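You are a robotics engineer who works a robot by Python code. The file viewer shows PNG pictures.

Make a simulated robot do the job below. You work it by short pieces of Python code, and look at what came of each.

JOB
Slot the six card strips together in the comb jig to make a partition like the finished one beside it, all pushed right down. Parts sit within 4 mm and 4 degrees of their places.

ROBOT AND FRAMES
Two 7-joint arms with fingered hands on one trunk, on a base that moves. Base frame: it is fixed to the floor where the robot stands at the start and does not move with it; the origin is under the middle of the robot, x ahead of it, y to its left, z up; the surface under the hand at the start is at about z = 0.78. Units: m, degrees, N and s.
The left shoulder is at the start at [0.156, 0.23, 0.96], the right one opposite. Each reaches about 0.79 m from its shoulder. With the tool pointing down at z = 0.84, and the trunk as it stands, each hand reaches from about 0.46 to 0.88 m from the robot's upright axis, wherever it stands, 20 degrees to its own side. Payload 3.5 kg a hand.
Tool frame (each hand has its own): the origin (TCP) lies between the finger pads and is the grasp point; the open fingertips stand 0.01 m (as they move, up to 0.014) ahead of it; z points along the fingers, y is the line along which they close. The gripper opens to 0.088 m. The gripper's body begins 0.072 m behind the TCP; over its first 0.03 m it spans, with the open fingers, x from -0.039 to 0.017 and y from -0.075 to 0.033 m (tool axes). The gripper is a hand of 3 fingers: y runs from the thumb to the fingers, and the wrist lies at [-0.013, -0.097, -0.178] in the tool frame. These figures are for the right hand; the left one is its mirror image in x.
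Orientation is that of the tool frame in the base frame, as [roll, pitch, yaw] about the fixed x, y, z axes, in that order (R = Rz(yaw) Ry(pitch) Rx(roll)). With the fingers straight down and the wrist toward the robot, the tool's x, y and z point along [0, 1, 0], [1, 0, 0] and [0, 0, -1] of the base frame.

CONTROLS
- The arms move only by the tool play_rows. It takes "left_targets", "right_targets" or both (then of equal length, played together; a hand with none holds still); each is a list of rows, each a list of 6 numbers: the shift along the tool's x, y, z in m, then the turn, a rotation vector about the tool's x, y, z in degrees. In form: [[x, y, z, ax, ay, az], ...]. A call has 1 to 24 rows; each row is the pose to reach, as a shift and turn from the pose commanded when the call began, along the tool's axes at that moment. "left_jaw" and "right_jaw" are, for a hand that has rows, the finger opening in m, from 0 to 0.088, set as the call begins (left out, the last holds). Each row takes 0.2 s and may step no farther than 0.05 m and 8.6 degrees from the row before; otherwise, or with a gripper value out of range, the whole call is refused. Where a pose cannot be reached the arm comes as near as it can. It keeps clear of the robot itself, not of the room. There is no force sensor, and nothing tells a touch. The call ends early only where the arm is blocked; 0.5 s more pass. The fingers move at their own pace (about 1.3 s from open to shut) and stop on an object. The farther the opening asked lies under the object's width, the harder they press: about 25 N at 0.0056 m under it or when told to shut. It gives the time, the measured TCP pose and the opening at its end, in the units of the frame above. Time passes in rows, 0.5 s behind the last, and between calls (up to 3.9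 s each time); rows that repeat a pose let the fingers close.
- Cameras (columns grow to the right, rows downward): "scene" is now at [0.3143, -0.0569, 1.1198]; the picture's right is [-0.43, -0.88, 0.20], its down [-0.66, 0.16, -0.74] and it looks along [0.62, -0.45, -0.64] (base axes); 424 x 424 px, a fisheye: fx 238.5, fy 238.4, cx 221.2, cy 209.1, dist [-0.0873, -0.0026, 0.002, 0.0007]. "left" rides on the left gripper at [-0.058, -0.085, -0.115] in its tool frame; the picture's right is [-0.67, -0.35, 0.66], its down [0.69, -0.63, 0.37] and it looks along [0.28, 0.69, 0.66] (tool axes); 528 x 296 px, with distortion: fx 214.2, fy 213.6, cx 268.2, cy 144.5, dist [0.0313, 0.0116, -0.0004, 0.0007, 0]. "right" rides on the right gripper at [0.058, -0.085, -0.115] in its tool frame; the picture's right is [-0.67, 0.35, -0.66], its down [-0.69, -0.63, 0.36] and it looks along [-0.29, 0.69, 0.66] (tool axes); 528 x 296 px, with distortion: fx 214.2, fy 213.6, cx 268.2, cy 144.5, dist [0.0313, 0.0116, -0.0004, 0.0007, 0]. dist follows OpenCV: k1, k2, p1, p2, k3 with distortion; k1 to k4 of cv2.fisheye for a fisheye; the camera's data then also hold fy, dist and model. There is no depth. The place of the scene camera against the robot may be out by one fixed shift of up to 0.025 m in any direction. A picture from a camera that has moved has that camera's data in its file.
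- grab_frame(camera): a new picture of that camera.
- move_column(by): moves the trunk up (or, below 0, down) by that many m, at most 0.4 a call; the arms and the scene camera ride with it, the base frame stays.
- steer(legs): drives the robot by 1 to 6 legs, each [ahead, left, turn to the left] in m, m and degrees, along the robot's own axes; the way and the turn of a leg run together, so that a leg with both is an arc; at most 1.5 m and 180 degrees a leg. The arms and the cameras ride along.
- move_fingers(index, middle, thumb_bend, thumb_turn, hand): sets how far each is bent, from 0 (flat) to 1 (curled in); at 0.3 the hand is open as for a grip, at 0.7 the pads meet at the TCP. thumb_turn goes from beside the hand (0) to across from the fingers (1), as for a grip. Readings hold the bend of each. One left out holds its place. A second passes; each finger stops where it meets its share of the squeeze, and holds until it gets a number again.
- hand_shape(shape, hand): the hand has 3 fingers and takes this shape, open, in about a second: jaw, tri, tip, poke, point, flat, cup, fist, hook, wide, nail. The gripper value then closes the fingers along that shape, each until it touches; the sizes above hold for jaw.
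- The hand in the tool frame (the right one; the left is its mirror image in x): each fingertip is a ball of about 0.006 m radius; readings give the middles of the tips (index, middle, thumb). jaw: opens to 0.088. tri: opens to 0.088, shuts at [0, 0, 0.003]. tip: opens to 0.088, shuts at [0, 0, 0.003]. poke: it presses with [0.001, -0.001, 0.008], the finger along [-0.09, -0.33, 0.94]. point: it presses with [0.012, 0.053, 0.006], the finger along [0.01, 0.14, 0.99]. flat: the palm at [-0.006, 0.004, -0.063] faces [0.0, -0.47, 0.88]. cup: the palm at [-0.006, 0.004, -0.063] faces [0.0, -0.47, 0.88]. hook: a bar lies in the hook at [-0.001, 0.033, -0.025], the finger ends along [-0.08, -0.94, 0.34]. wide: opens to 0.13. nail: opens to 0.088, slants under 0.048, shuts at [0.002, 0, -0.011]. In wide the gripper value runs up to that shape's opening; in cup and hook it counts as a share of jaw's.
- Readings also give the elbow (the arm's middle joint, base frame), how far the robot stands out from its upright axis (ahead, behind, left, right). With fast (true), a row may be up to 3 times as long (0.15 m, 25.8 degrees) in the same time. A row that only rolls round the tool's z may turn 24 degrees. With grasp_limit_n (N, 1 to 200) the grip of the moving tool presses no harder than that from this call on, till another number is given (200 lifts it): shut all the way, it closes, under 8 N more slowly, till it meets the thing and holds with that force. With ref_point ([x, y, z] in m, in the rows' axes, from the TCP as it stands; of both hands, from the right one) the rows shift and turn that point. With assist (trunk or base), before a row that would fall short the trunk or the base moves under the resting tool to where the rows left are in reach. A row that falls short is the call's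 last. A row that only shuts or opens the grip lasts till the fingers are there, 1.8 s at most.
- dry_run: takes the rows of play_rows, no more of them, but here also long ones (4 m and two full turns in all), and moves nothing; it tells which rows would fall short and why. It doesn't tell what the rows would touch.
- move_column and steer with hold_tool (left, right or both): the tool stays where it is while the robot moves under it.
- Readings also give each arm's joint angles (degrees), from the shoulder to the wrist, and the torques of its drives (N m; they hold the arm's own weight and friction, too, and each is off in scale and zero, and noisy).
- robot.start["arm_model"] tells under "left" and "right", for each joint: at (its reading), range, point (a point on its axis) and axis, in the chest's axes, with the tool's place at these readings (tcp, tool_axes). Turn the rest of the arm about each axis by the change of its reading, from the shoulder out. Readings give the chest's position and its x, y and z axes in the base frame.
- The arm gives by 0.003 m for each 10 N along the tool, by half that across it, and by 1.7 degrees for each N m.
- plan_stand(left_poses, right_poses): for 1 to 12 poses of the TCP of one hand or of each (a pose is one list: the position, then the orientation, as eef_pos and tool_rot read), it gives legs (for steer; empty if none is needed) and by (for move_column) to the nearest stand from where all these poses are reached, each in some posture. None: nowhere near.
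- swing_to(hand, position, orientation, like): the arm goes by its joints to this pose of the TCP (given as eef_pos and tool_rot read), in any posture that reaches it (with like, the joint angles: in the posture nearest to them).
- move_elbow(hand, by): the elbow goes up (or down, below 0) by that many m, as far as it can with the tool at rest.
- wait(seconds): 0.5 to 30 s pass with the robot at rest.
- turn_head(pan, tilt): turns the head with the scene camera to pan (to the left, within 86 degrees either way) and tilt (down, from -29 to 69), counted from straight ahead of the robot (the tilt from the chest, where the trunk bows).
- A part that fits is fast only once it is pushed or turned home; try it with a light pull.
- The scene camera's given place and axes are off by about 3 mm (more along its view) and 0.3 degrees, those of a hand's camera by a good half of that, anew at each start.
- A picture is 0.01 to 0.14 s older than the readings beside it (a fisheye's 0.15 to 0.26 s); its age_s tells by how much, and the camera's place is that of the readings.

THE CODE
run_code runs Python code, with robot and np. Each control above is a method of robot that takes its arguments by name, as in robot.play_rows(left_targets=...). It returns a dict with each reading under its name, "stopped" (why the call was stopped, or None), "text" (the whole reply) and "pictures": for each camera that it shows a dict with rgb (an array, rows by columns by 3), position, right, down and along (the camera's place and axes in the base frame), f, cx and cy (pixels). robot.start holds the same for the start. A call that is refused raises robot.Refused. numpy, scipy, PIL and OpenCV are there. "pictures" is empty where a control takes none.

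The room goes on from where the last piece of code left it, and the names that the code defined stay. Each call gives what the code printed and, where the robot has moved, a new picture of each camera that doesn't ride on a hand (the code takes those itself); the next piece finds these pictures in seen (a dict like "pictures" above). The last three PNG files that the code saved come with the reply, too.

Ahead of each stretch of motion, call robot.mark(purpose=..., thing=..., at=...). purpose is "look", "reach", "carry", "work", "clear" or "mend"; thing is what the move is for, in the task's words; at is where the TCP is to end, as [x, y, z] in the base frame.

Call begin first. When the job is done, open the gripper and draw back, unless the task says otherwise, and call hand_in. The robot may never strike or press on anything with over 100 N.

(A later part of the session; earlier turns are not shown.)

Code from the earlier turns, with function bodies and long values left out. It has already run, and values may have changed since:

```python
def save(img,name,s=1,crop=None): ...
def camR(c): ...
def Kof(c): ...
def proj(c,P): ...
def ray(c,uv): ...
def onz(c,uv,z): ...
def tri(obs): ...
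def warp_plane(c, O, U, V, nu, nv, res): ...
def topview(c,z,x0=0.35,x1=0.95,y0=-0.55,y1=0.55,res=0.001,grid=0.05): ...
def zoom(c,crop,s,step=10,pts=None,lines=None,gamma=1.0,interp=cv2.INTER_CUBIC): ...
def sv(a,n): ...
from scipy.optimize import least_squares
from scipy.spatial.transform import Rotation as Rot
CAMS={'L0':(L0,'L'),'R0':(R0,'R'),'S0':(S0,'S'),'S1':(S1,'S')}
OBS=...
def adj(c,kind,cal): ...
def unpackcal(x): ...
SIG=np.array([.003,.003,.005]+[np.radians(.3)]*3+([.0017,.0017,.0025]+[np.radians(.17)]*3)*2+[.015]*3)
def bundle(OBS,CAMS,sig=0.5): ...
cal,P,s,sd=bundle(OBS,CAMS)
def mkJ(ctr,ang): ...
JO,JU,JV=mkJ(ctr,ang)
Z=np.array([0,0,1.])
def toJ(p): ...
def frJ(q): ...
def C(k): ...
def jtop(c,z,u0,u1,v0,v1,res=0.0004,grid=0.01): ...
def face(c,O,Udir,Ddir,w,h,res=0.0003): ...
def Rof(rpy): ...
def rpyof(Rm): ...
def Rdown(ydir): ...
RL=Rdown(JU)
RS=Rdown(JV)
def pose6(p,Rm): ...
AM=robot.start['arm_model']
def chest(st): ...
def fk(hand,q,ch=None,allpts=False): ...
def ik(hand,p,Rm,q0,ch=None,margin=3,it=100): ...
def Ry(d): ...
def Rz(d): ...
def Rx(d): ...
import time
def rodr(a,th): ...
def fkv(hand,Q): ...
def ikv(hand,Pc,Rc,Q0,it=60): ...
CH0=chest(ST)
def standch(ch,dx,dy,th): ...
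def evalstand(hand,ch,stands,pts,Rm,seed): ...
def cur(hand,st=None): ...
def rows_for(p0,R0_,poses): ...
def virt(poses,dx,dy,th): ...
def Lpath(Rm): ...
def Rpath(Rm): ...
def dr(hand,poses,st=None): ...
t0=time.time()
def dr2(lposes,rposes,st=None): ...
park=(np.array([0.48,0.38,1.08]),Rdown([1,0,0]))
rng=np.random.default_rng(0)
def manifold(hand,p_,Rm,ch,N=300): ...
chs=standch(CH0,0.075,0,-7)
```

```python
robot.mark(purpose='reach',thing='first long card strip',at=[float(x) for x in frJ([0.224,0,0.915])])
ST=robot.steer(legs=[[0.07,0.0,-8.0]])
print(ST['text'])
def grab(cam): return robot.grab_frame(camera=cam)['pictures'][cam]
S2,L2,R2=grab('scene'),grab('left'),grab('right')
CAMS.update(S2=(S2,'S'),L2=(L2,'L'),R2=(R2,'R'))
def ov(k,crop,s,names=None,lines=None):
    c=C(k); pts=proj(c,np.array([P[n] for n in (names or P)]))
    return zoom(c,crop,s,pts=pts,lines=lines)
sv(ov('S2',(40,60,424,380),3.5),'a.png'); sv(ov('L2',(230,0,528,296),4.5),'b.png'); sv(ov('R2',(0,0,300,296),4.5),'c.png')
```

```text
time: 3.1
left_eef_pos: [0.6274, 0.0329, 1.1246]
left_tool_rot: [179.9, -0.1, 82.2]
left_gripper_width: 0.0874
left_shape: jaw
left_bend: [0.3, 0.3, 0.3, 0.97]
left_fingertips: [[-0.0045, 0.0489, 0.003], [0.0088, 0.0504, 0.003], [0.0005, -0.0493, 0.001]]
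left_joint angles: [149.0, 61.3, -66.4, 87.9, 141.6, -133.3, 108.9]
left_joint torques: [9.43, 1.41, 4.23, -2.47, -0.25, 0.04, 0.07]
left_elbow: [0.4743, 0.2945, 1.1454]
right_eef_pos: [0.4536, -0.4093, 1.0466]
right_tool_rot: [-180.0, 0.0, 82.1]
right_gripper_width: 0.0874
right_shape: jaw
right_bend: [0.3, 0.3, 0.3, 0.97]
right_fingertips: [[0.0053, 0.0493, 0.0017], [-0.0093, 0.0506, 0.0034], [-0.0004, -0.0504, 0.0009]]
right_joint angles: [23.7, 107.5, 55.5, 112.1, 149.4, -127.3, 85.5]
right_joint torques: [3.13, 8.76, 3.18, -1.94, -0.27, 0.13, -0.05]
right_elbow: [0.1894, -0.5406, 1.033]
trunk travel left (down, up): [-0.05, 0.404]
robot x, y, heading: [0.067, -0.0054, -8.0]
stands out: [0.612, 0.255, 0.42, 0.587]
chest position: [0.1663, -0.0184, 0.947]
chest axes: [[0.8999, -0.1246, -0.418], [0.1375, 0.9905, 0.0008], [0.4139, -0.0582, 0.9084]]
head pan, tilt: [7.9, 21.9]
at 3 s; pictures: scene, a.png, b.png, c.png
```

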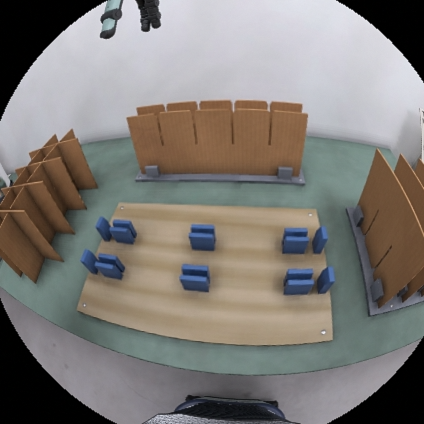

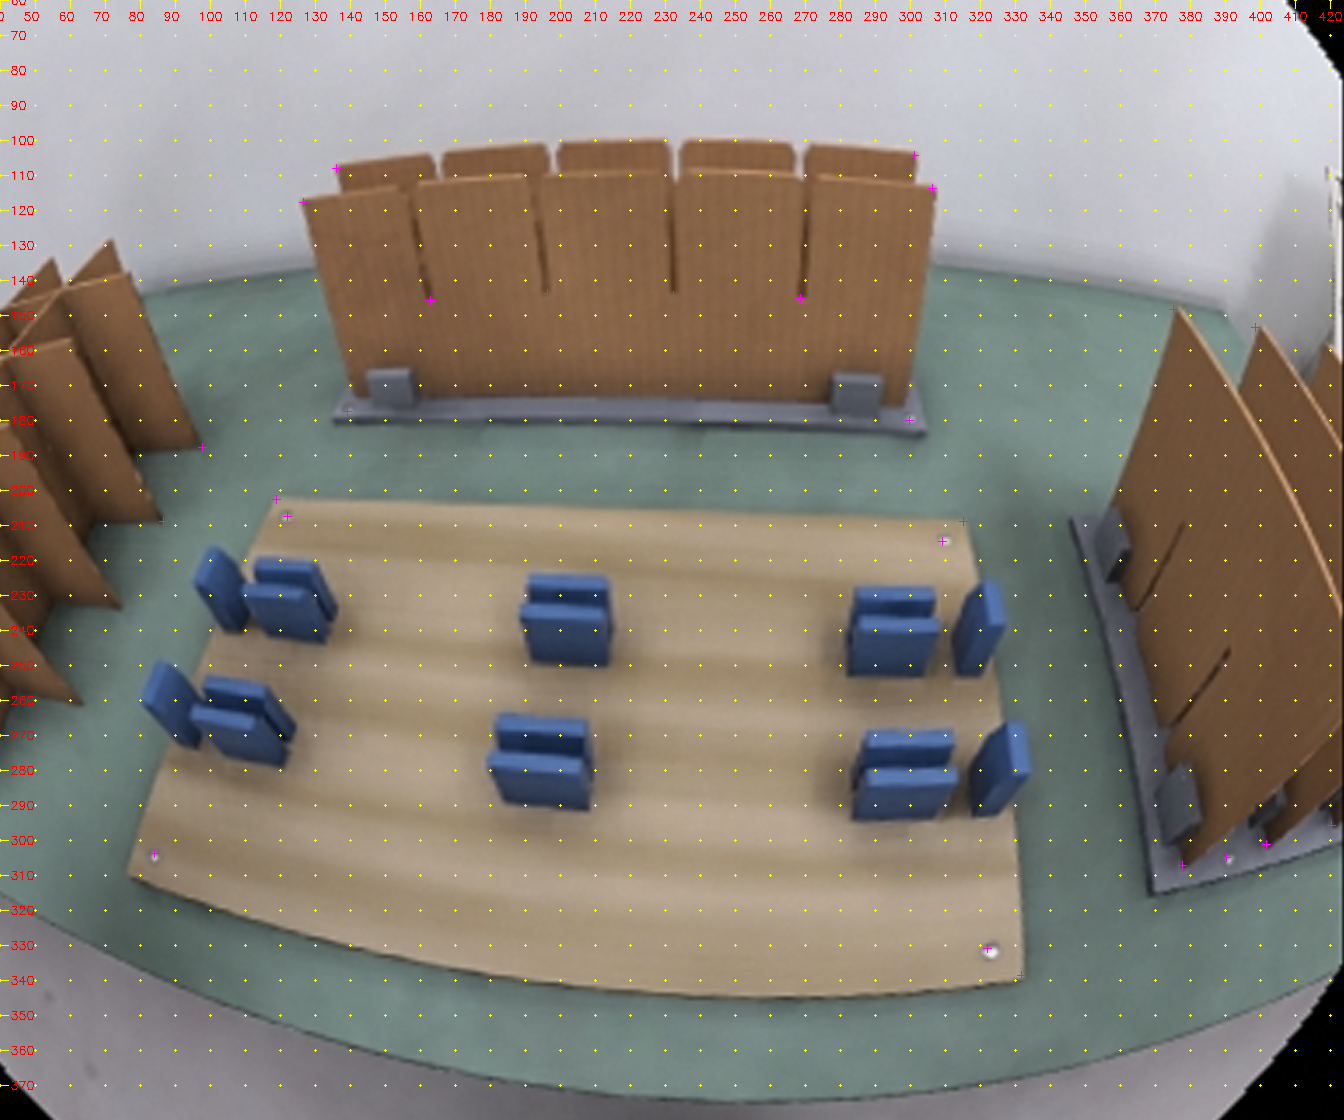

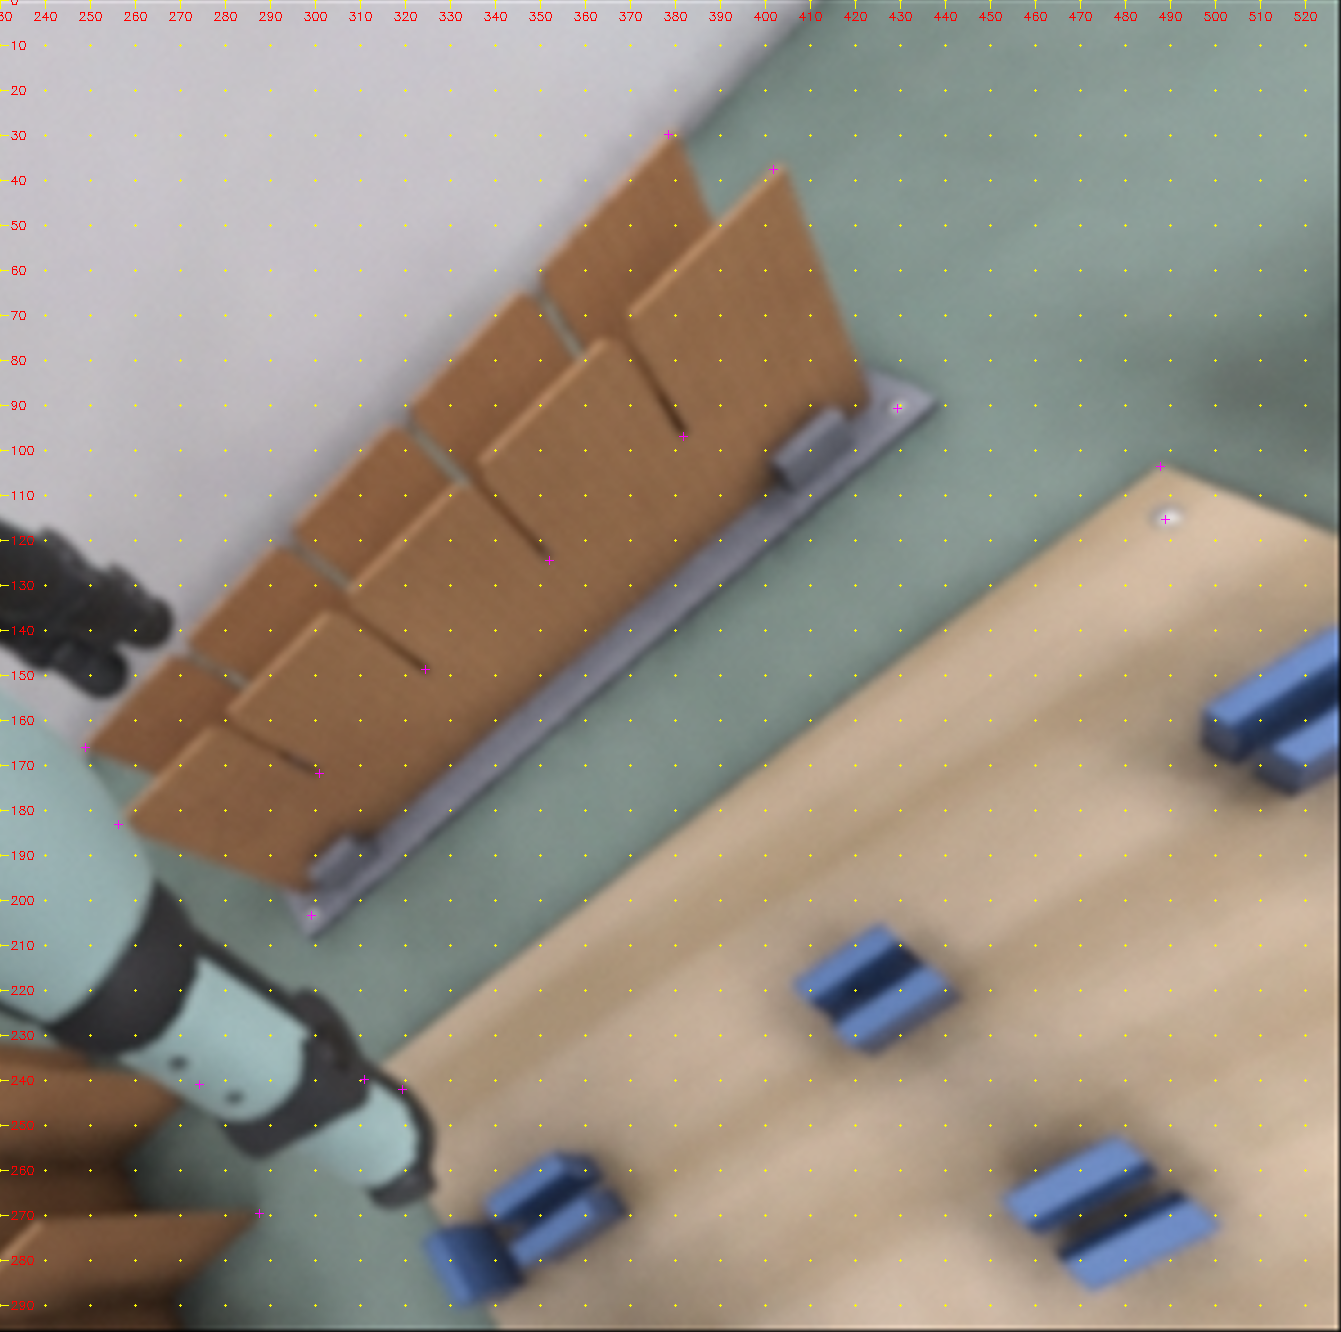

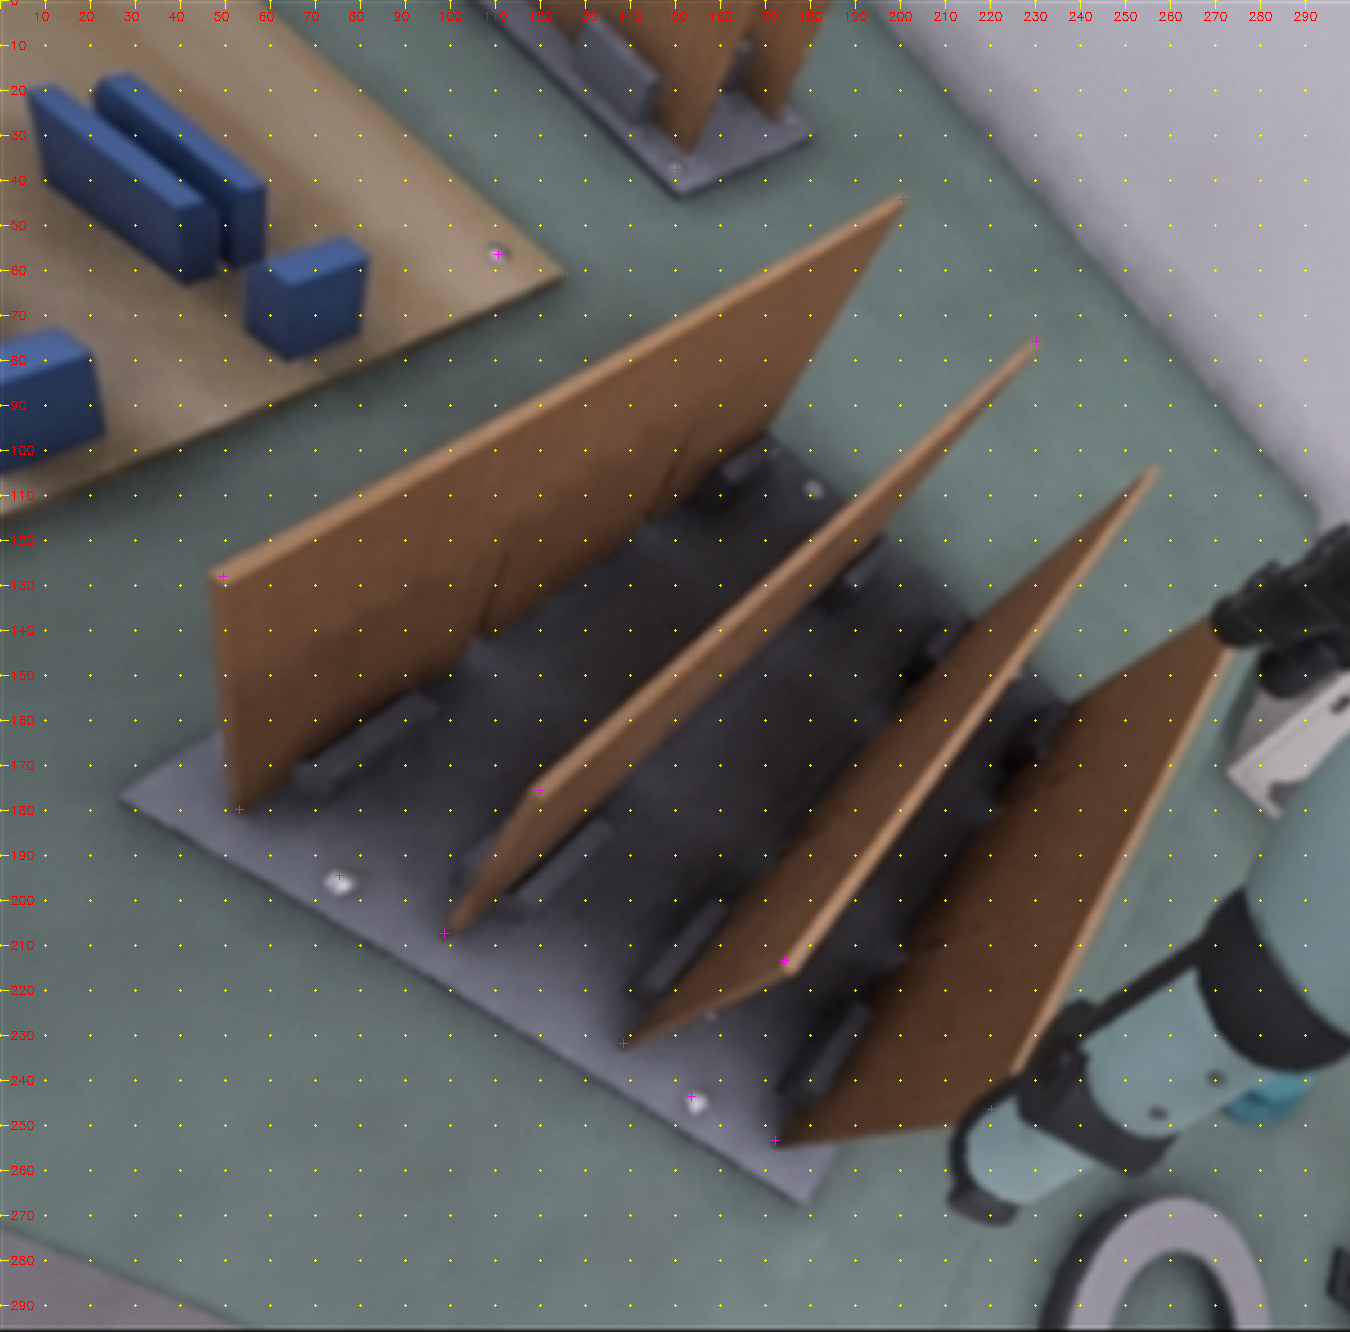

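```python
def addobs(k,d):
    for n,uv in d.items(): OBS.setdefault(n,{})[k]=uv
addobs('S2',dict(JFL=(122,207.4),JFR=(310.3,214.3),JNL=(84,304.9),JNR=(322.9,331.7),CNR=(332.6,340),CFR=(316.3,208.6),A_tl=(126.6,117.2),A_tr=(307.7,113.1),B_tl=(136.3,107.1),B_tr=(302,103.5),SR1=(391.1,305.7),c1_tf=(376.6,148),c2_tf=(400,153.1),c3_tf=(419.7,158.6)))
addobs('L2',dict(JFR=(489.6,114.9),CFR=(488.4,103.1),LRr=(429.6,90.4),A_tr=(404,36.4),B_tr=(379.6,28.7),A_s4=(382.2,96.7),A_s3=(352.2,124.2),A_s2=(324.9,149.1),A_s1=(300.7,171.6)))
addobs('R2',dict(JFR=(110.4,56.2),CFR=(126,60.7),LRr=(150.2,37.1),SR1=(75.6,196),SR2=(154.7,244.9),c1_tn=(48.2,128.4),c1_tf=(200.7,44.2),c2_tn=(118.7,176.4),c2_tf=(230.2,75.8),c3_tn=(174.9,215.1),c3_tf=(256.9,103.6),c1_bn=(52.4,181.3),c2_bn=(99.1,208.9),c3_bn=(138.7,233.1),c4_bn=(172.7,254.9)))
addobs('S0',dict(c3_tf=(275.5,140.8)))
HEAD={'S0':0,'S1':0}
OLD={'S0','S1','L0','R0'}
def adjk(k,cal):
    c,kind=CAMS[k]
    cl=dict(cal); cl['shift']=Rz(HEAD.get(k,-8.0))@cal['shift']
    d=adj(c,kind,cl)
    e=cal.get('pic',{}).get(k)
    Rm=camR(d).T; pos=d['position']
    if e is not None:
        Rm=Rot.from_rotvec(e[3:]).as_matrix()@Rm; pos=pos+e[:3]
    if k in OLD and 'odo' in cal:
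        o=cal['odo']; Q=Rz(np.degrees(o[2])); Rm=Q@Rm; pos=Q@pos+[o[0],o[1],0]
    d['position']=pos; d['right'],d['down'],d['along']=Rm.T
    return d
def C(k): return adjk(k,cal)
def bundle2(sig=0.35,verbose=True):
    global cal,P
    names=[n for n in OBS if len(OBS[n])>=2]; ks=[k for k in CAMS if any(k in OBS[n] for n in names)]
    P0=np.array([P[n] if n in P else tri([(C(k),uv) for k,uv in OBS[n].items()])[0] for n in names])
    nc=24+6*len(ks)
    SG=np.r_[SIG,[.0015,.0015,np.radians(.15)],np.tile([.0004]*3+[np.radians(.07)]*3,len(ks))]
    def un(x):
        c=unpackcal(x); c['odo']=x[21:24]; c['pic']={k:x[24+6*i:30+6*i] for i,k in enumerate(ks)}; return c
    IDX={k:[i for i,n in enumerate(names) if k in OBS[n]] for k in ks}
    UV={k:np.array([OBS[names[i]][k] for i in IDX[k]]) for k in ks}
    def res(x):
        c=un(x); Pp=x[nc:].reshape(-1,3); out=[x[:nc]/SG]
        for k in ks: out.append(((proj(adjk(k,c),Pp[IDX[k]])-UV[k])/sig).ravel())
        return np.concatenate(out)
    x0=np.r_[cal['S'],cal['L'],cal['R'],cal['shift'],np.zeros(nc-21),P0.ravel()]
    s=least_squares(res,x0,loss='soft_l1',f_scale=2,x_scale=1e-3,max_nfev=30)
    cal=un(s.x); P=dict(zip(names,s.x[nc:].reshape(-1,3)))
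    sd=np.sqrt(np.diag(np.linalg.inv(s.jac.T@s.jac)))
    SD=dict(zip(names,sd[nc:].reshape(-1,3)))
    print({k:v for k,v in cal.items() if k!='pic'},'rms',np.sqrt(np.mean(s.fun[nc:]**2))*sig)
    for n in names:
        for k,uv in OBS[n].items():
            e=proj(C(k),P[n])[0]-uv
            if np.abs(e).max()>0.8: print('outlier',n,k,e)
    return SD
def refitJ():
    global JO,JU,JV,RL,RS,ZB
    ctr=np.mean([P[k] for k in ('JFR','JFL','JNL','JNR')],0)
    vv=(P['JFL']-P['JFR'])+(P['JNL']-P['JNR']); uu=(P['JFL']-P['JNL'])+(P['JFR']-P['JNR'])
    a1,a2=np.arctan2(-vv[0],vv[1]),np.arctan2(uu[1],uu[0])
    JO,JU,JV=mkJ(ctr,0.74*a1+0.26*a2); RL=Rdown(JU); RS=Rdown(JV); ZB=ctr[2]
    print('jig',ctr,np.degrees([a1,a2]))
SD=bundle2(); refitJ()
for n in P: print(n,toJ(P[n]),SD[n])
p_,R_=cur('left'); tips=p_+np.array(ST['left_fingertips'])@R_.T
a=zoom(L2,(220,100,340,280),5,pts=proj(C('L2'),tips))
p_,R_=cur('right'); tips=p_+np.array(ST['right_fingertips'])@R_.T
b=zoom(R2,(200,100,320,280),5,pts=proj(C('R2'),tips))
sv(np.hstack([a,b]),'a.png')
sv(np.vstack([jtop(C(k),ZB+0.034,-0.075,0.075,-0.22,0.22,0.00033) for k in ('L2','R2','S2')]),'b.png')
```

```text
{'S': array([ 0.0035, -0.0007,  0.0048,  0.0001,  0.0084,  0.0049]), 'L': array([-0.0003, -0.0006, -0.0016,  0.0001,  0.0022, -0.0026]), 'R': array([-0.0012, -0.0003,  0.0007,  0.0003,  0.0007, -0.0017]), 'shift': array([-0.0019, -0.0133, -0.0015]), 'odo': array([-0.0021, -0.0003,  0.0001])} rms 0.17558614808433545
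jig [ 0.5754 -0.0062  0.7927] [-6.9945 -6.9438]
JFR [ 0.1086 -0.1829  0.7931] [0.0028 0.0016 0.0039]
JFL [0.1089 0.183  0.7935] [0.0034 0.0032 0.0042]
JNL [-0.1088  0.1827  0.793 ] [0.0021 0.0032 0.0041]
JNR [-0.1087 -0.1828  0.7912] [0.0018 0.0017 0.0038]
CFR [ 0.1242 -0.1982  0.7923] [0.0029 0.0017 0.0039]
CFL [0.1236 0.1983 0.792 ] [0.0037 0.0034 0.0044]
CNR [-0.1232 -0.198   0.7906] [0.0018 0.0017 0.0038]
LRr [ 0.207  -0.1783  0.7935] [0.0035 0.0017 0.004 ]
LRl [0.2079 0.1803 0.791 ] [0.0047 0.0033 0.0046]
A_tl [0.2216 0.1763 0.9404] [0.0044 0.0031 0.0032]
A_tr [ 0.2228 -0.1759  0.9413] [0.0034 0.0017 0.0028]
B_tl [0.2708 0.1754 0.9417] [0.0051 0.0031 0.0032]
B_tr [ 0.2737 -0.1755  0.9415] [0.0039 0.0017 0.0029]
A_s1 [0.2207 0.1076 0.8655] [0.004  0.0026 0.0037]
A_s2 [0.2205 0.0364 0.8671] [0.0038 0.0022 0.0036]
A_s3 [ 0.2202 -0.0355  0.8659] [0.0037 0.0019 0.0035]
A_s4 [ 0.2196 -0.1065  0.8668] [0.0035 0.0017 0.0034]
SR1 [-0.0853 -0.317   0.791 ] [0.0018 0.0019 0.0038]
SR2 [-0.0859 -0.4351  0.7933] [0.0019 0.0026 0.004 ]
c1_tn [-0.0851 -0.2831  0.9395] [0.0017 0.0016 0.0028]
c2_tn [-0.0852 -0.3425  0.9396] [0.0017 0.0018 0.0028]
c3_tn [-0.0845 -0.4021  0.9391] [0.0018 0.0022 0.0029]
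c4_tn [-0.0847 -0.4616  0.9396] [0.0019 0.0029 0.0031]
c1_tf [ 0.1256 -0.2825  0.9398] [0.0028 0.0018 0.0028]
c2_tf [ 0.126  -0.3417  0.9395] [0.0028 0.0021 0.0028]
c1_bn [-0.0844 -0.2878  0.7914] [0.0018 0.0018 0.0038]
c2_bn [-0.0841 -0.3473  0.7916] [0.0018 0.002  0.0039]
c3_bn [-0.0835 -0.4076  0.7897] [0.0019 0.0024 0.004 ]
c4_bn [-0.0839 -0.4661  0.7923] [0.0019 0.0028 0.0041]
M_b4 [0.1785 0.2919 0.7861] [0.0049 0.0044 0.0051]
M_b3 [0.1077 0.2882 0.7854] [0.0039 0.0043 0.0048]
M_t1 [-0.0349  0.2796  0.9328] [0.0025 0.0039 0.0033]
c3_tf [ 0.1239 -0.4009  0.941 ] [0.0029 0.0025 0.0029]
at 3 s; pictures: a.png, b.png
```

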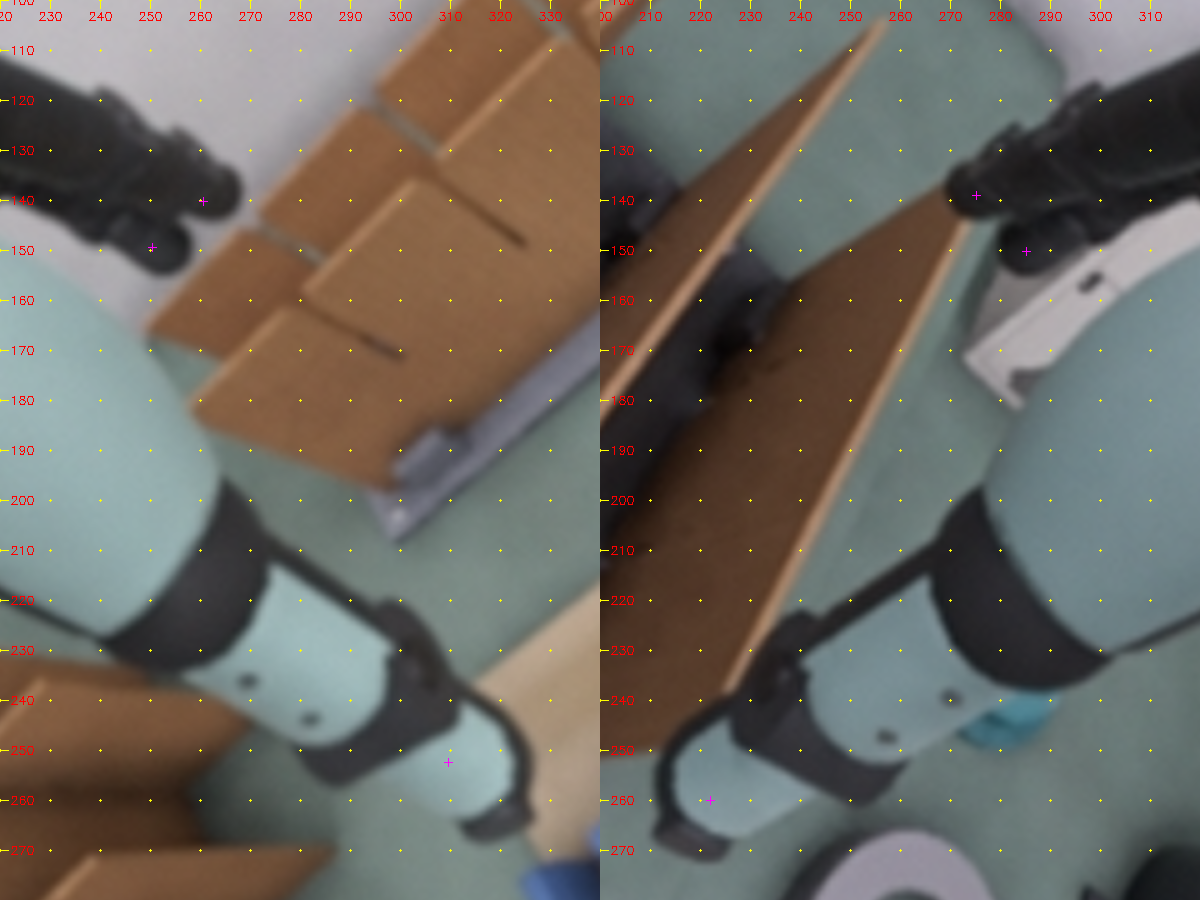

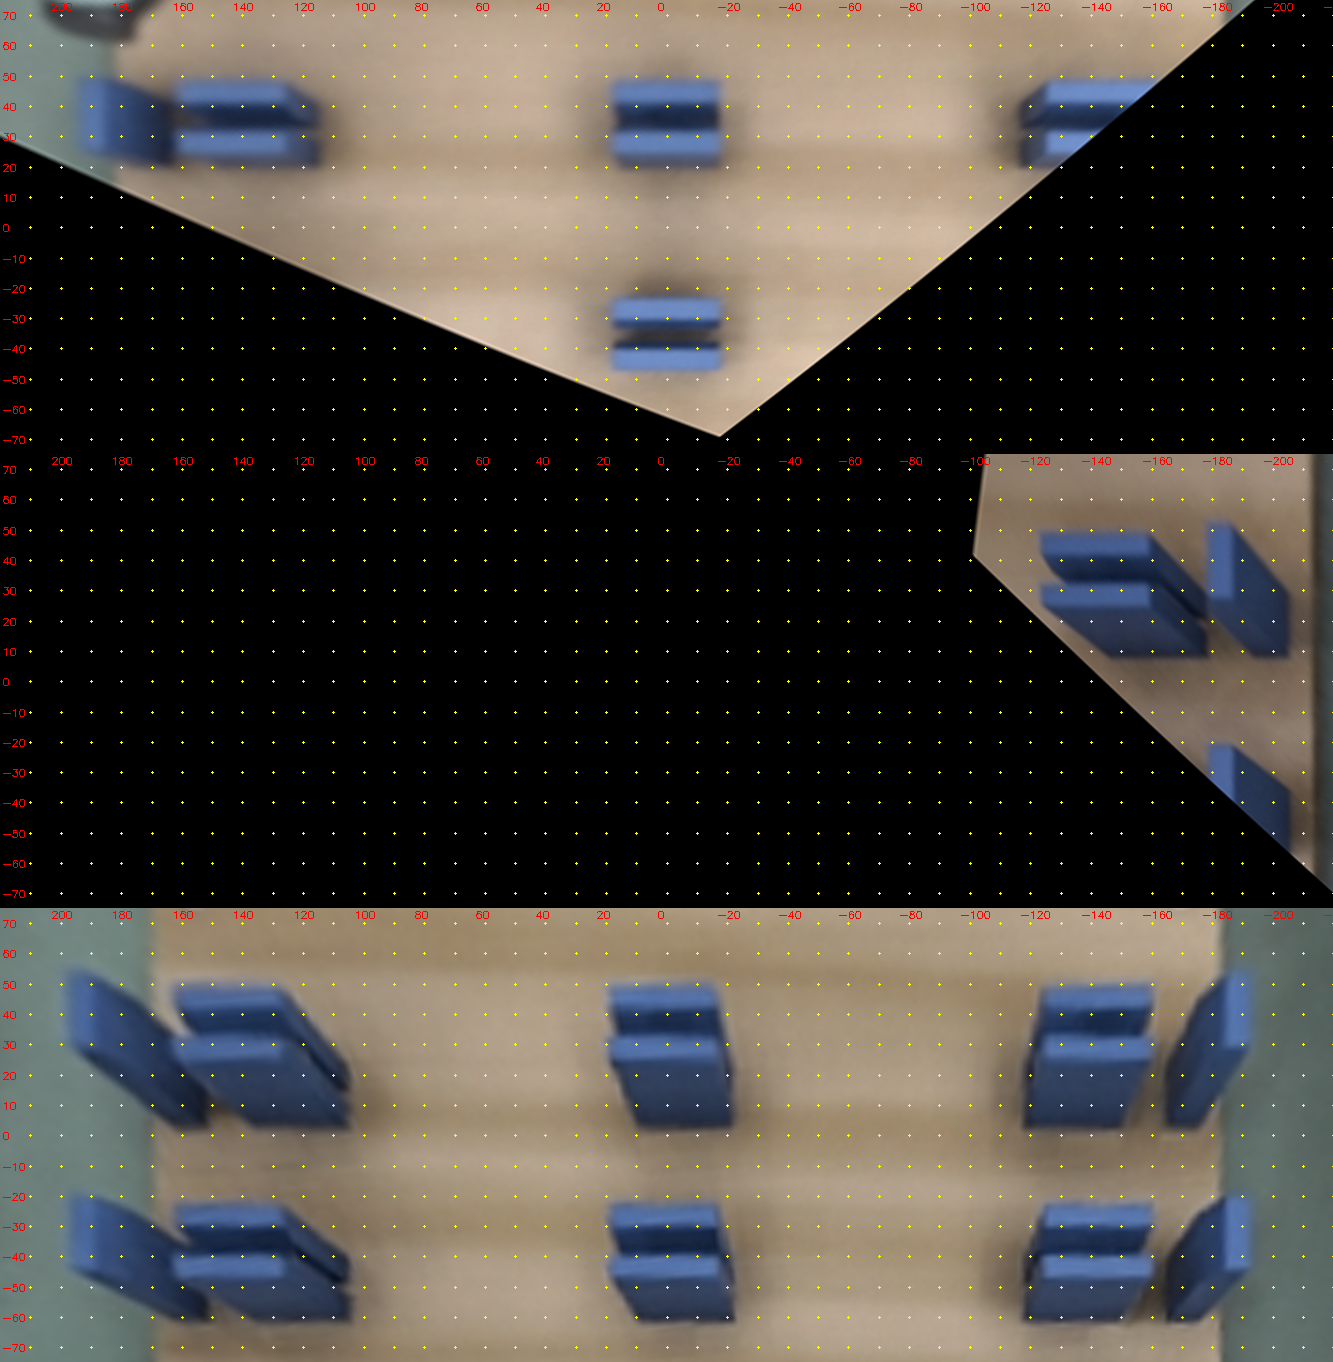

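```python
from scipy.spatial.transform import Slerp
def smooth_path(poses,step=0.035,astep=7.0,blend=0.03,nmin=2,ease=True):
    """poses: list of (p,R) incl. start; rounded corners, eased timing; returns list of (p,R)"""
    ps=np.array([p for p,_ in poses]); Rs=Rot.from_matrix([R_ for _,R_ in poses])
    seg=[max(np.linalg.norm(ps[i+1]-ps[i])/step,np.degrees((Rs[i].inv()*Rs[i+1]).magnitude())/astep,1e-6) for i in range(len(ps)-1)]
    T=np.r_[0,np.cumsum(seg)]; sl=Slerp(T,Rs)
    def lin(t): return np.array([np.interp(t,T,ps[:,j]) for j in range(3)])
    def pos(t):
        for i in range(1,len(ps)-1):
            b=min(blend/step,seg[i-1]/2,seg[i]/2)
            if abs(t-T[i])<b:
                w=(t-T[i]+b)/(2*b); return (1-w)**2*lin(T[i]-b)+2*w*(1-w)*ps[i]+w*w*lin(T[i]+b)
        return lin(t)
    tot=T[-1]
    n=max(nmin,int(np.ceil(tot+(1.3 if ease else 0))))
    w=np.ones(n)
    if ease and n>=3: w[0]=0.55; w[-1]=0.35; w[-2]=0.8 if n>3 else 1
    ts=np.cumsum(w)/w.sum()*tot
    return [(pos(t),sl([min(t,tot)]).as_matrix()[0]) for t in ts]
CMD={h:cur(h) for h in ('left','right')}
def play(paths,jaws=None,ref='meas',**kw):
    """paths: {hand:[(p,R),...]} rows in the base frame"""
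    global ST
    args=dict(kw); n=max(len(v) for v in paths.values())
    for h,pl in paths.items():
        pl=list(pl)+[pl[-1]]*(n-len(pl))
        o=cur(h) if ref=='meas' else CMD[h]
        args[h+'_targets']=rows_for(*o,pl)
        if jaws and h in jaws: args[h+'_jaw']=jaws[h]
    ST=robot.play_rows(**args)
    for h,pl in paths.items():
        CMD[h]=pl[-1]; p_,R_=cur(h)
        print(h,'J',toJ(p_),'err mm',np.round((toJ(p_)-toJ(pl[-1][0]))*1000,1),'deg',np.round(np.degrees(Rot.from_matrix(R_@pl[-1][1].T).as_rotvec())@np.array([JU,JV,Z]).T,2),'w',ST[h+'_gripper_width'],'q',ST[h+'_joint angles'])
    print('t',ST['time'],'stopped',ST['stopped'],'chest',ST['chest position'])
    return ST
def go(hand,wps,jaw=None,ref='meas',kw={},**sp):
    o=cur(hand) if ref=='meas' else CMD[hand]
    return play({hand:smooth_path([o]+wps,**sp)},{hand:jaw} if jaw is not None else None,ref=ref,**kw)
NP=[2]
def shots(*cams):
    NP[0]+=1; out=[]
    for c in cams:
        k={'scene':'S','left':'L','right':'R'}[c]; CAMS[k+str(NP[0])]=(grab(c),k); STS[k+str(NP[0])]=ST; out.append(k+str(NP[0]))
    print(out); return out
STS={}
ZT=0.9405
RG=RL
print(dr('left',[(frJ(q),RG) for q in ([0.222,0,0.975],[0.222,0,0.918],[0.222,0,0.985],[-0.036,0,0.985],[-0.036,0,0.918],[-0.036,0,0.97],[0.272,0,0.97],[0.272,0,0.918],[0.272,0,0.985],[0.036,0,0.985],[0.036,0,0.918])]))
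go('left',[(frJ([0.222,0,0.972]),RG)],jaw=0.03)
print(ST['text'])
shots('scene','left')
sv(ov('L3',(0,0,528,296),2.6),'a.png'); sv(zoom(C('S3'),(110,30,330,200),6),'b.png')
```

```text
OK
left J [0.2209 0.0001 0.972 ] err mm [-1.1  0.1  0. ] deg [ 0.1  -0.1  -0.42] w 0.0289 q [125.3, 42.3, -60.9, 65.4, 102.0, -108.7, 83.5]
t 5.9 stopped None chest [0.1662, -0.0198, 0.9459]
time: 5.9
left_eef_pos: [0.7947, -0.0329, 0.972]
left_tool_rot: [179.9, -0.1, 82.6]
left_gripper_width: 0.0289
left_shape: jaw
left_bend: [0.57, 0.56, 0.57, 1.0]
left_fingertips: [[-0.0044, 0.0212, 0.0022], [0.0093, 0.0207, 0.0041], [-0.0004, -0.0213, 0.0019]]
left_joint angles: [125.3, 42.3, -60.9, 65.4, 102.0, -108.7, 83.5]
left_joint torques: [14.97, 3.97, 4.88, -0.78, -0.14, 0.09, 0.08]
left_elbow: [0.5478, 0.2121, 1.0445]
right_eef_pos: [0.4554, -0.4101, 1.0449]
right_tool_rot: [-179.9, 0.0, 82.1]
right_gripper_width: 0.0874
right_shape: jaw
right_bend: [0.3, 0.3, 0.3, 0.97]
right_fingertips: [[0.0053, 0.0493, 0.0017], [-0.0093, 0.0506, 0.0034], [-0.0004, -0.0504, 0.0009]]
right_joint angles: [23.7, 107.5, 55.5, 112.1, 149.4, -127.3, 85.5]
right_joint torques: [3.58, 9.12, 3.44, -2.13, -0.24, 0.14, -0.04]
right_elbow: [0.1894, -0.5406, 1.033]
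left joints allow a turn about the tool's z of: [70.0, -50.0]
trunk travel left (down, up): [-0.05, 0.404]
robot x, y, heading: [0.0669, -0.0054, -8.0]
stands out: [0.775, 0.255, 0.352, 0.587]
chest position: [0.1662, -0.0198, 0.9459]
chest axes: [[0.8994, -0.1244, -0.4191], [0.1375, 0.9905, 0.0011], [0.415, -0.0586, 0.9079]]
head pan, tilt: [7.9, 21.9]
['S3', 'L3']
Traceback (most recent call last):
  File "code18", line 53, in <module>
    sv(ov('L3',(0,0,528,296),2.6),'a.png'); sv(zoom(C('S3'),(110,30,330,200),6),'b.png')
       ~~^^^^^^^^^^^^^^^^^^^^^^^^
  File "code16", line 10, in ov
    return zoom(c,crop,s,pts=pts,lines=lines)
  File "code4", line 23, in zoom
    X,Y=int((q[0]-x0)*s),int((q[1]-y0)*s); cv2.drawMarker(a,(X,Y),(255,0,255),cv2.MARKER_CROSS,9,1)
                                           ~~~~~~~~~~~~~~^^^^^^^^^^^^^^^^^^^^^^^^^^^^^^^^^^^^^^^^^^
cv2.error: OpenCV(4.12.0) :-1: error: (-5:Bad argument) in function 'drawMarker'
> Overload resolution failed:
>  - Can't parse 'position'. Sequence item with index 0 has a wrong type
>  - Can't parse 'position'. Sequence item with index 0 has a wrong type
at 6 s; pictures: scene
```

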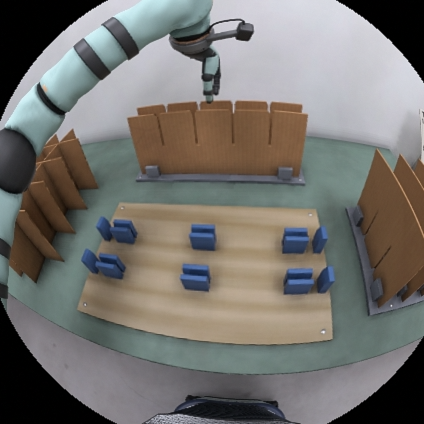

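```python
def ov(k,crop,s,names=None,lines=None,**kw):
    c=C(k); Pp=np.array([P[n] for n in (names or P)]); pts=proj(c,Pp)
    ok=(((Pp-c['position'])@c['along'])>0.02)&(np.abs(pts).max(1)<2000)
    return zoom(c,crop,s,pts=pts[ok],lines=lines,**kw)
sv(ov('L3',(120,0,528,296),3.4),'a.png'); sv(ov('S3',(110,10,330,200),6),'b.png')
```

```text
at 6 s; pictures: a.png, b.png
```

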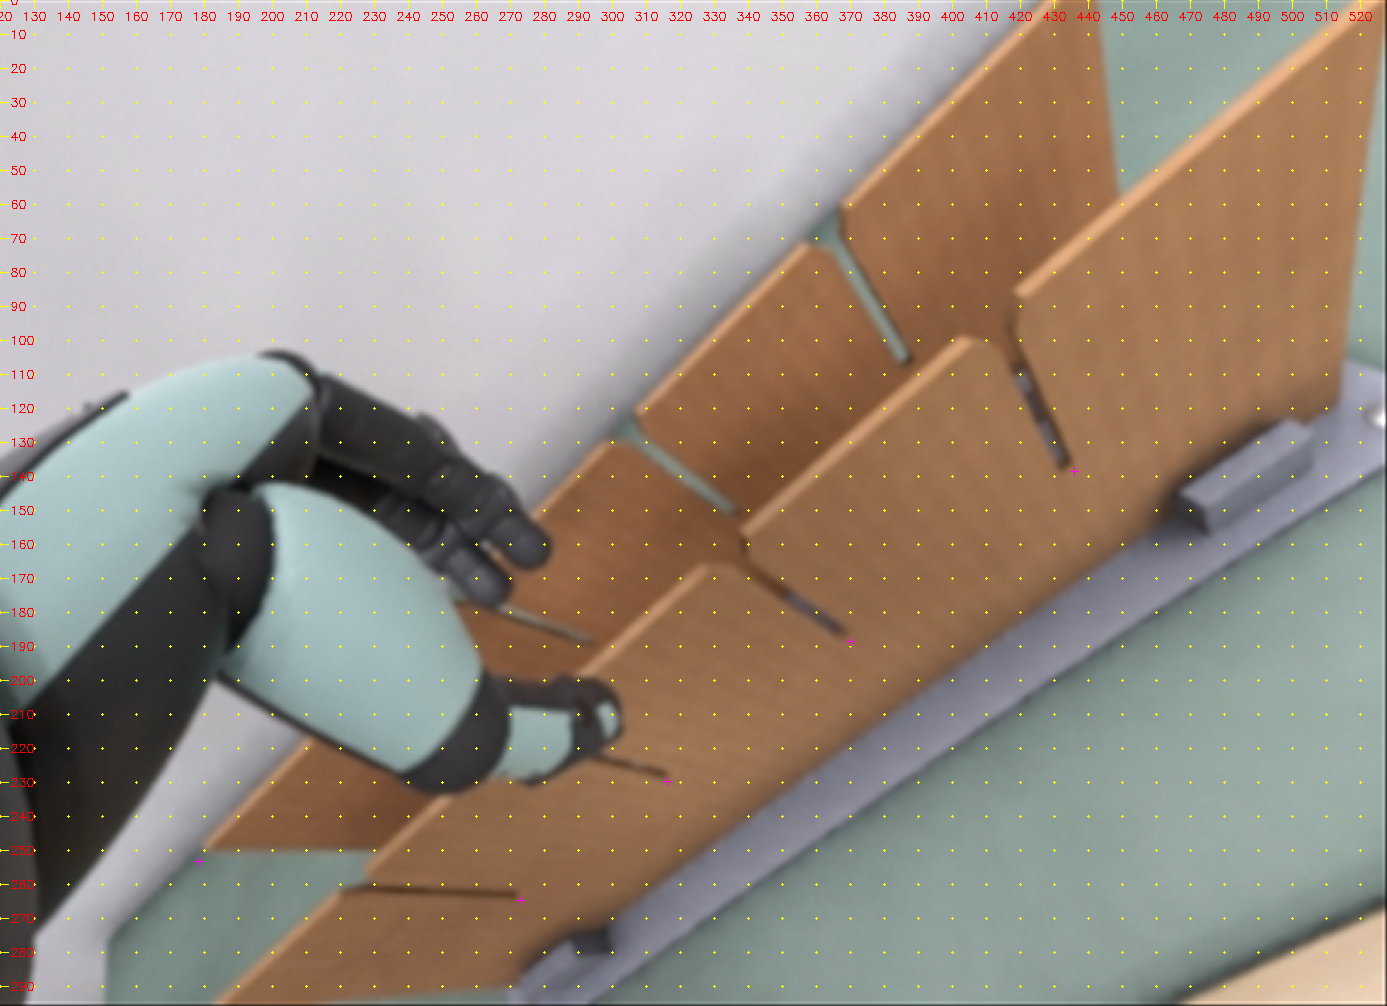

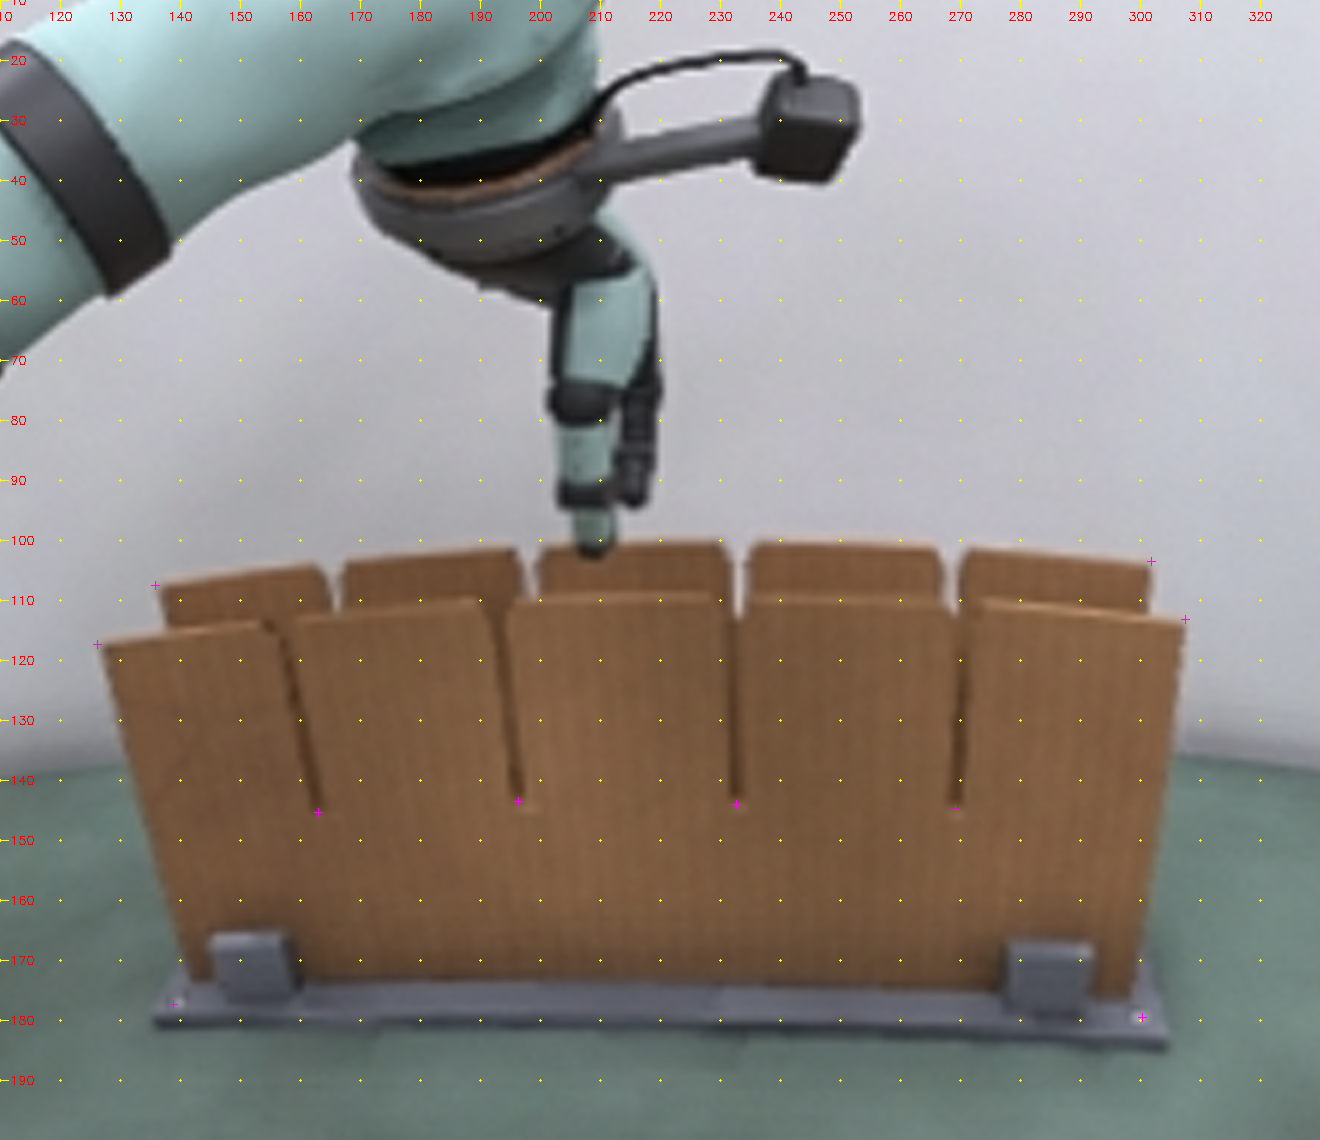

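```python
addobs('L3',dict(A_s4=(433.8,137.9),A_s3=(368.5,186.5),A_s2=(316.8,228.2),A_s1=(272.4,263.2),B_tl=(179.4,250.3),LRr=(526.5,122.6)))
LEVEL=[['JFR','JFL','JNL','JNR'],['A_tl','A_tr','B_tl','B_tr','c1_tn','c2_tn','c3_tn','c1_tf','c2_tf','c3_tf'],['A_s1','A_s2','A_s3','A_s4']]
TIPOBS=[]  # (picture key, 3D point, uv)
def bundle2(sig=0.35):
    global cal,P
    names=[n for n in OBS if len(OBS[n])>=2]; ks=[k for k in CAMS if any(k in OBS[n] for n in names)]
    P0=np.array([P[n] if n in P else tri([(C(k),uv) for k,uv in OBS[n].items()])[0] for n in names])
    nc=24+6*len(ks)
    SG=np.r_[SIG,[.0015,.0015,np.radians(.15)],np.tile([.0004]*3+[np.radians(.07)]*3,len(ks))]
    def un(x):
        c=unpackcal(x); c['odo']=x[21:24]; c['pic']={k:x[24+6*i:30+6*i] for i,k in enumerate(ks)}; return c
    IDX={k:[i for i,n in enumerate(names) if k in OBS[n]] for k in ks}
    UV={k:np.array([OBS[names[i]][k] for i in IDX[k]]) for k in ks}
    LV=[[names.index(n) for n in g if n in names] for g in LEVEL]
    def res(x):
        c=un(x); Pp=x[nc:].reshape(-1,3); out=[x[:nc]/SG]
        for k in ks: out.append(((proj(adjk(k,c),Pp[IDX[k]])-UV[k])/sig).ravel())
        for g in LV: out.append((Pp[g,2]-Pp[g,2].mean())/0.0004)
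        for k,X,uv in TIPOBS: out.append((proj(adjk(k,c),X)[0]-uv)/0.8)
        return np.concatenate(out)
    x0=np.r_[cal['S'],cal['L'],cal['R'],cal['shift'],np.zeros(nc-21),P0.ravel()]
    s=least_squares(res,x0,loss='soft_l1',f_scale=2,x_scale=1e-3,max_nfev=30)
    cal=un(s.x); P=dict(zip(names,s.x[nc:].reshape(-1,3)))
    sd=np.sqrt(np.diag(np.linalg.inv(s.jac.T@s.jac)))
    print({k:v for k,v in cal.items() if k!='pic'},'rms',np.sqrt(np.mean(s.fun[nc:]**2))*sig)
    for n in names:
        for k,uv in OBS[n].items():
            e=proj(C(k),P[n])[0]-uv
            if np.abs(e).max()>0.8: print('outlier',n,k,e)
    return dict(zip(names,sd[nc:].reshape(-1,3)))
SD=bundle2(); refitJ()
for n in P: print(n,toJ(P[n]),SD[n])

# strip model: local x along the strip, y normal, z up; origin at the top edge's middle
DIM=dict(LL=0.353,LS=0.2105,H=0.1485,t=0.003,pitch=0.0715,sw=0.0045,mw=0.012,md=0.008)
def outline(kind,D=None):
    D=D or DIM; H=D['H']; L_=D['LL'] if kind=='long' else D['LS']
    sl=np.array([-1.5,-.5,.5,1.5] if kind=='long' else [-.5,.5])*D['pitch']
    e=[(-L_/2,0)]
    for s_ in sl:
        e+=[(s_-D['mw']/2,0),(s_-D['sw']/2,D['md']),(s_-D['sw']/2,H/2),(s_+D['sw']/2,H/2),(s_+D['sw']/2,D['md']),(s_+D['mw']/2,0)]
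    e.append((L_/2,0))
    if kind=='long': o=[(x,-d) for x,d in e]+[(L_/2,-H),(-L_/2,-H)]
    else: o=[(-L_/2,0),(L_/2,0)]+[(x,-H+d) for x,d in e[::-1]]
    return np.array(o)   # clockwise seen with x right, z up
def strip_lines(c,kind,p,Rm,both=False):
    o=outline(kind); o=np.vstack([o,o[:1]]); pts=np.vstack([np.linspace(o[i],o[i+1],8) for i in range(len(o)-1)])
    sg=np.sign((c['position']-p)@Rm[:,1]); out=[]
    for s_ in ((sg,-sg) if both else (sg,)):
        X=p+np.c_[pts[:,0],np.full(len(pts),s_*DIM['t']/2),pts[:,1]]@Rm.T
        Q=(X-c['position'])@camR(c).T
        ok=(Q[:,2]>0.02)&(np.hypot(Q[:,0],Q[:,1])<2.0*Q[:,2]) if c.get('model')!='fisheye' else np.ones(len(X),bool)
        q=proj(c,X)
        out+=[q[i:i+2] for i in range(len(q)-1) if ok[i] and ok[i+1]]
    return out
def RlongJ(): return np.stack([JV,-JU,Z],1)
def RshortJ(): return np.stack([JU,JV,Z],1)
pA=(P['A_tl']+P['A_tr'])/2; RA=RlongJ()@Rx(1.7)
print(toJ(pA),toJ(pA+RA@[0,0,-0.148]))
sv(zoom(C('L3'),(120,0,528,296),3.4,lines=strip_lines(C('L3'),'long',pA,RA,True),step=0),'a.png')
```

```text
{'S': array([ 0.0036, -0.0008,  0.0063, -0.0017,  0.007 ,  0.0034]), 'L': array([-0.0016, -0.    , -0.0007, -0.001 ,  0.0022, -0.0042]), 'R': array([-0.0006,  0.0008,  0.0015, -0.002 ,  0.0021, -0.0032]), 'shift': array([-0.0035, -0.013 , -0.0016]), 'odo': array([-0.0027, -0.    ,  0.0006])} rms 0.20051484886793772
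jig [ 0.5772 -0.0045  0.7867] [-6.9216 -6.818 ]
JFR [ 0.1103 -0.1855  0.7868] [0.0018 0.0015 0.0022]
JFL [0.1107 0.1858 0.7868] [0.0021 0.002  0.0022]
JNL [-0.1105  0.1851  0.7867] [0.0018 0.002  0.0022]
JNR [-0.1104 -0.1854  0.7866] [0.0016 0.0015 0.0022]
CFR [ 0.1261 -0.201   0.786 ] [0.0019 0.0015 0.0022]
CFL [0.1251 0.201  0.7858] [0.0027 0.0022 0.0029]
CNR [-0.1251 -0.2007  0.7858] [0.0016 0.0015 0.0023]
LRr [ 0.2115 -0.1808  0.7858] [0.0019 0.0016 0.0022]
LRl [0.2108 0.1829 0.7845] [0.0035 0.0021 0.0032]
A_tl [0.2239 0.1783 0.9366] [0.0024 0.002  0.0019]
A_tr [ 0.2264 -0.1784  0.9368] [0.0021 0.0015 0.0019]
B_tl [0.276  0.1786 0.9368] [0.0022 0.002  0.0019]
B_tr [ 0.2782 -0.178   0.9368] [0.0022 0.0016 0.0019]
A_s1 [0.2228 0.1091 0.8613] [0.002  0.0018 0.002 ]
A_s2 [0.2228 0.0366 0.8615] [0.002  0.0016 0.002 ]
A_s3 [ 0.2232 -0.0362  0.8611] [0.002  0.0016 0.002 ]
A_s4 [ 0.2223 -0.1083  0.8615] [0.0019 0.0015 0.002 ]
SR1 [-0.0869 -0.321   0.7863] [0.0017 0.0016 0.0023]
SR2 [-0.0877 -0.4405  0.7885] [0.0018 0.0019 0.0027]
c1_tn [-0.0866 -0.2864  0.9367] [0.0016 0.0015 0.0019]
c2_tn [-0.0868 -0.3463  0.9367] [0.0016 0.0015 0.0019]
c3_tn [-0.0863 -0.4064  0.9366] [0.0017 0.0016 0.0019]
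c4_tn [-0.0862 -0.4671  0.9366] [0.0018 0.0022 0.0023]
c1_tf [ 0.1267 -0.2861  0.9365] [0.0019 0.0015 0.0019]
c2_tf [ 0.1267 -0.3459  0.9364] [0.0019 0.0016 0.0019]
c1_bn [-0.0859 -0.2916  0.7865] [0.0017 0.0015 0.0023]
c2_bn [-0.0857 -0.3517  0.7868] [0.0017 0.0016 0.0024]
c3_bn [-0.0852 -0.4127  0.7849] [0.0017 0.0018 0.0026]
c4_bn [-0.0857 -0.4719  0.7875] [0.0018 0.0021 0.0027]
M_b4 [0.1809 0.2961 0.7794] [0.0037 0.0028 0.0036]
M_b3 [0.109  0.2922 0.7789] [0.0031 0.0027 0.0034]
M_t1 [-0.0357  0.2829  0.9291] [0.0021 0.0025 0.0024]
c3_tf [ 0.126  -0.4064  0.9368] [0.002  0.0018 0.0019]
[ 0.2251 -0.      0.9367] [ 0.2207 -0.      0.7888]
at 6 s; pictures: a.png
```

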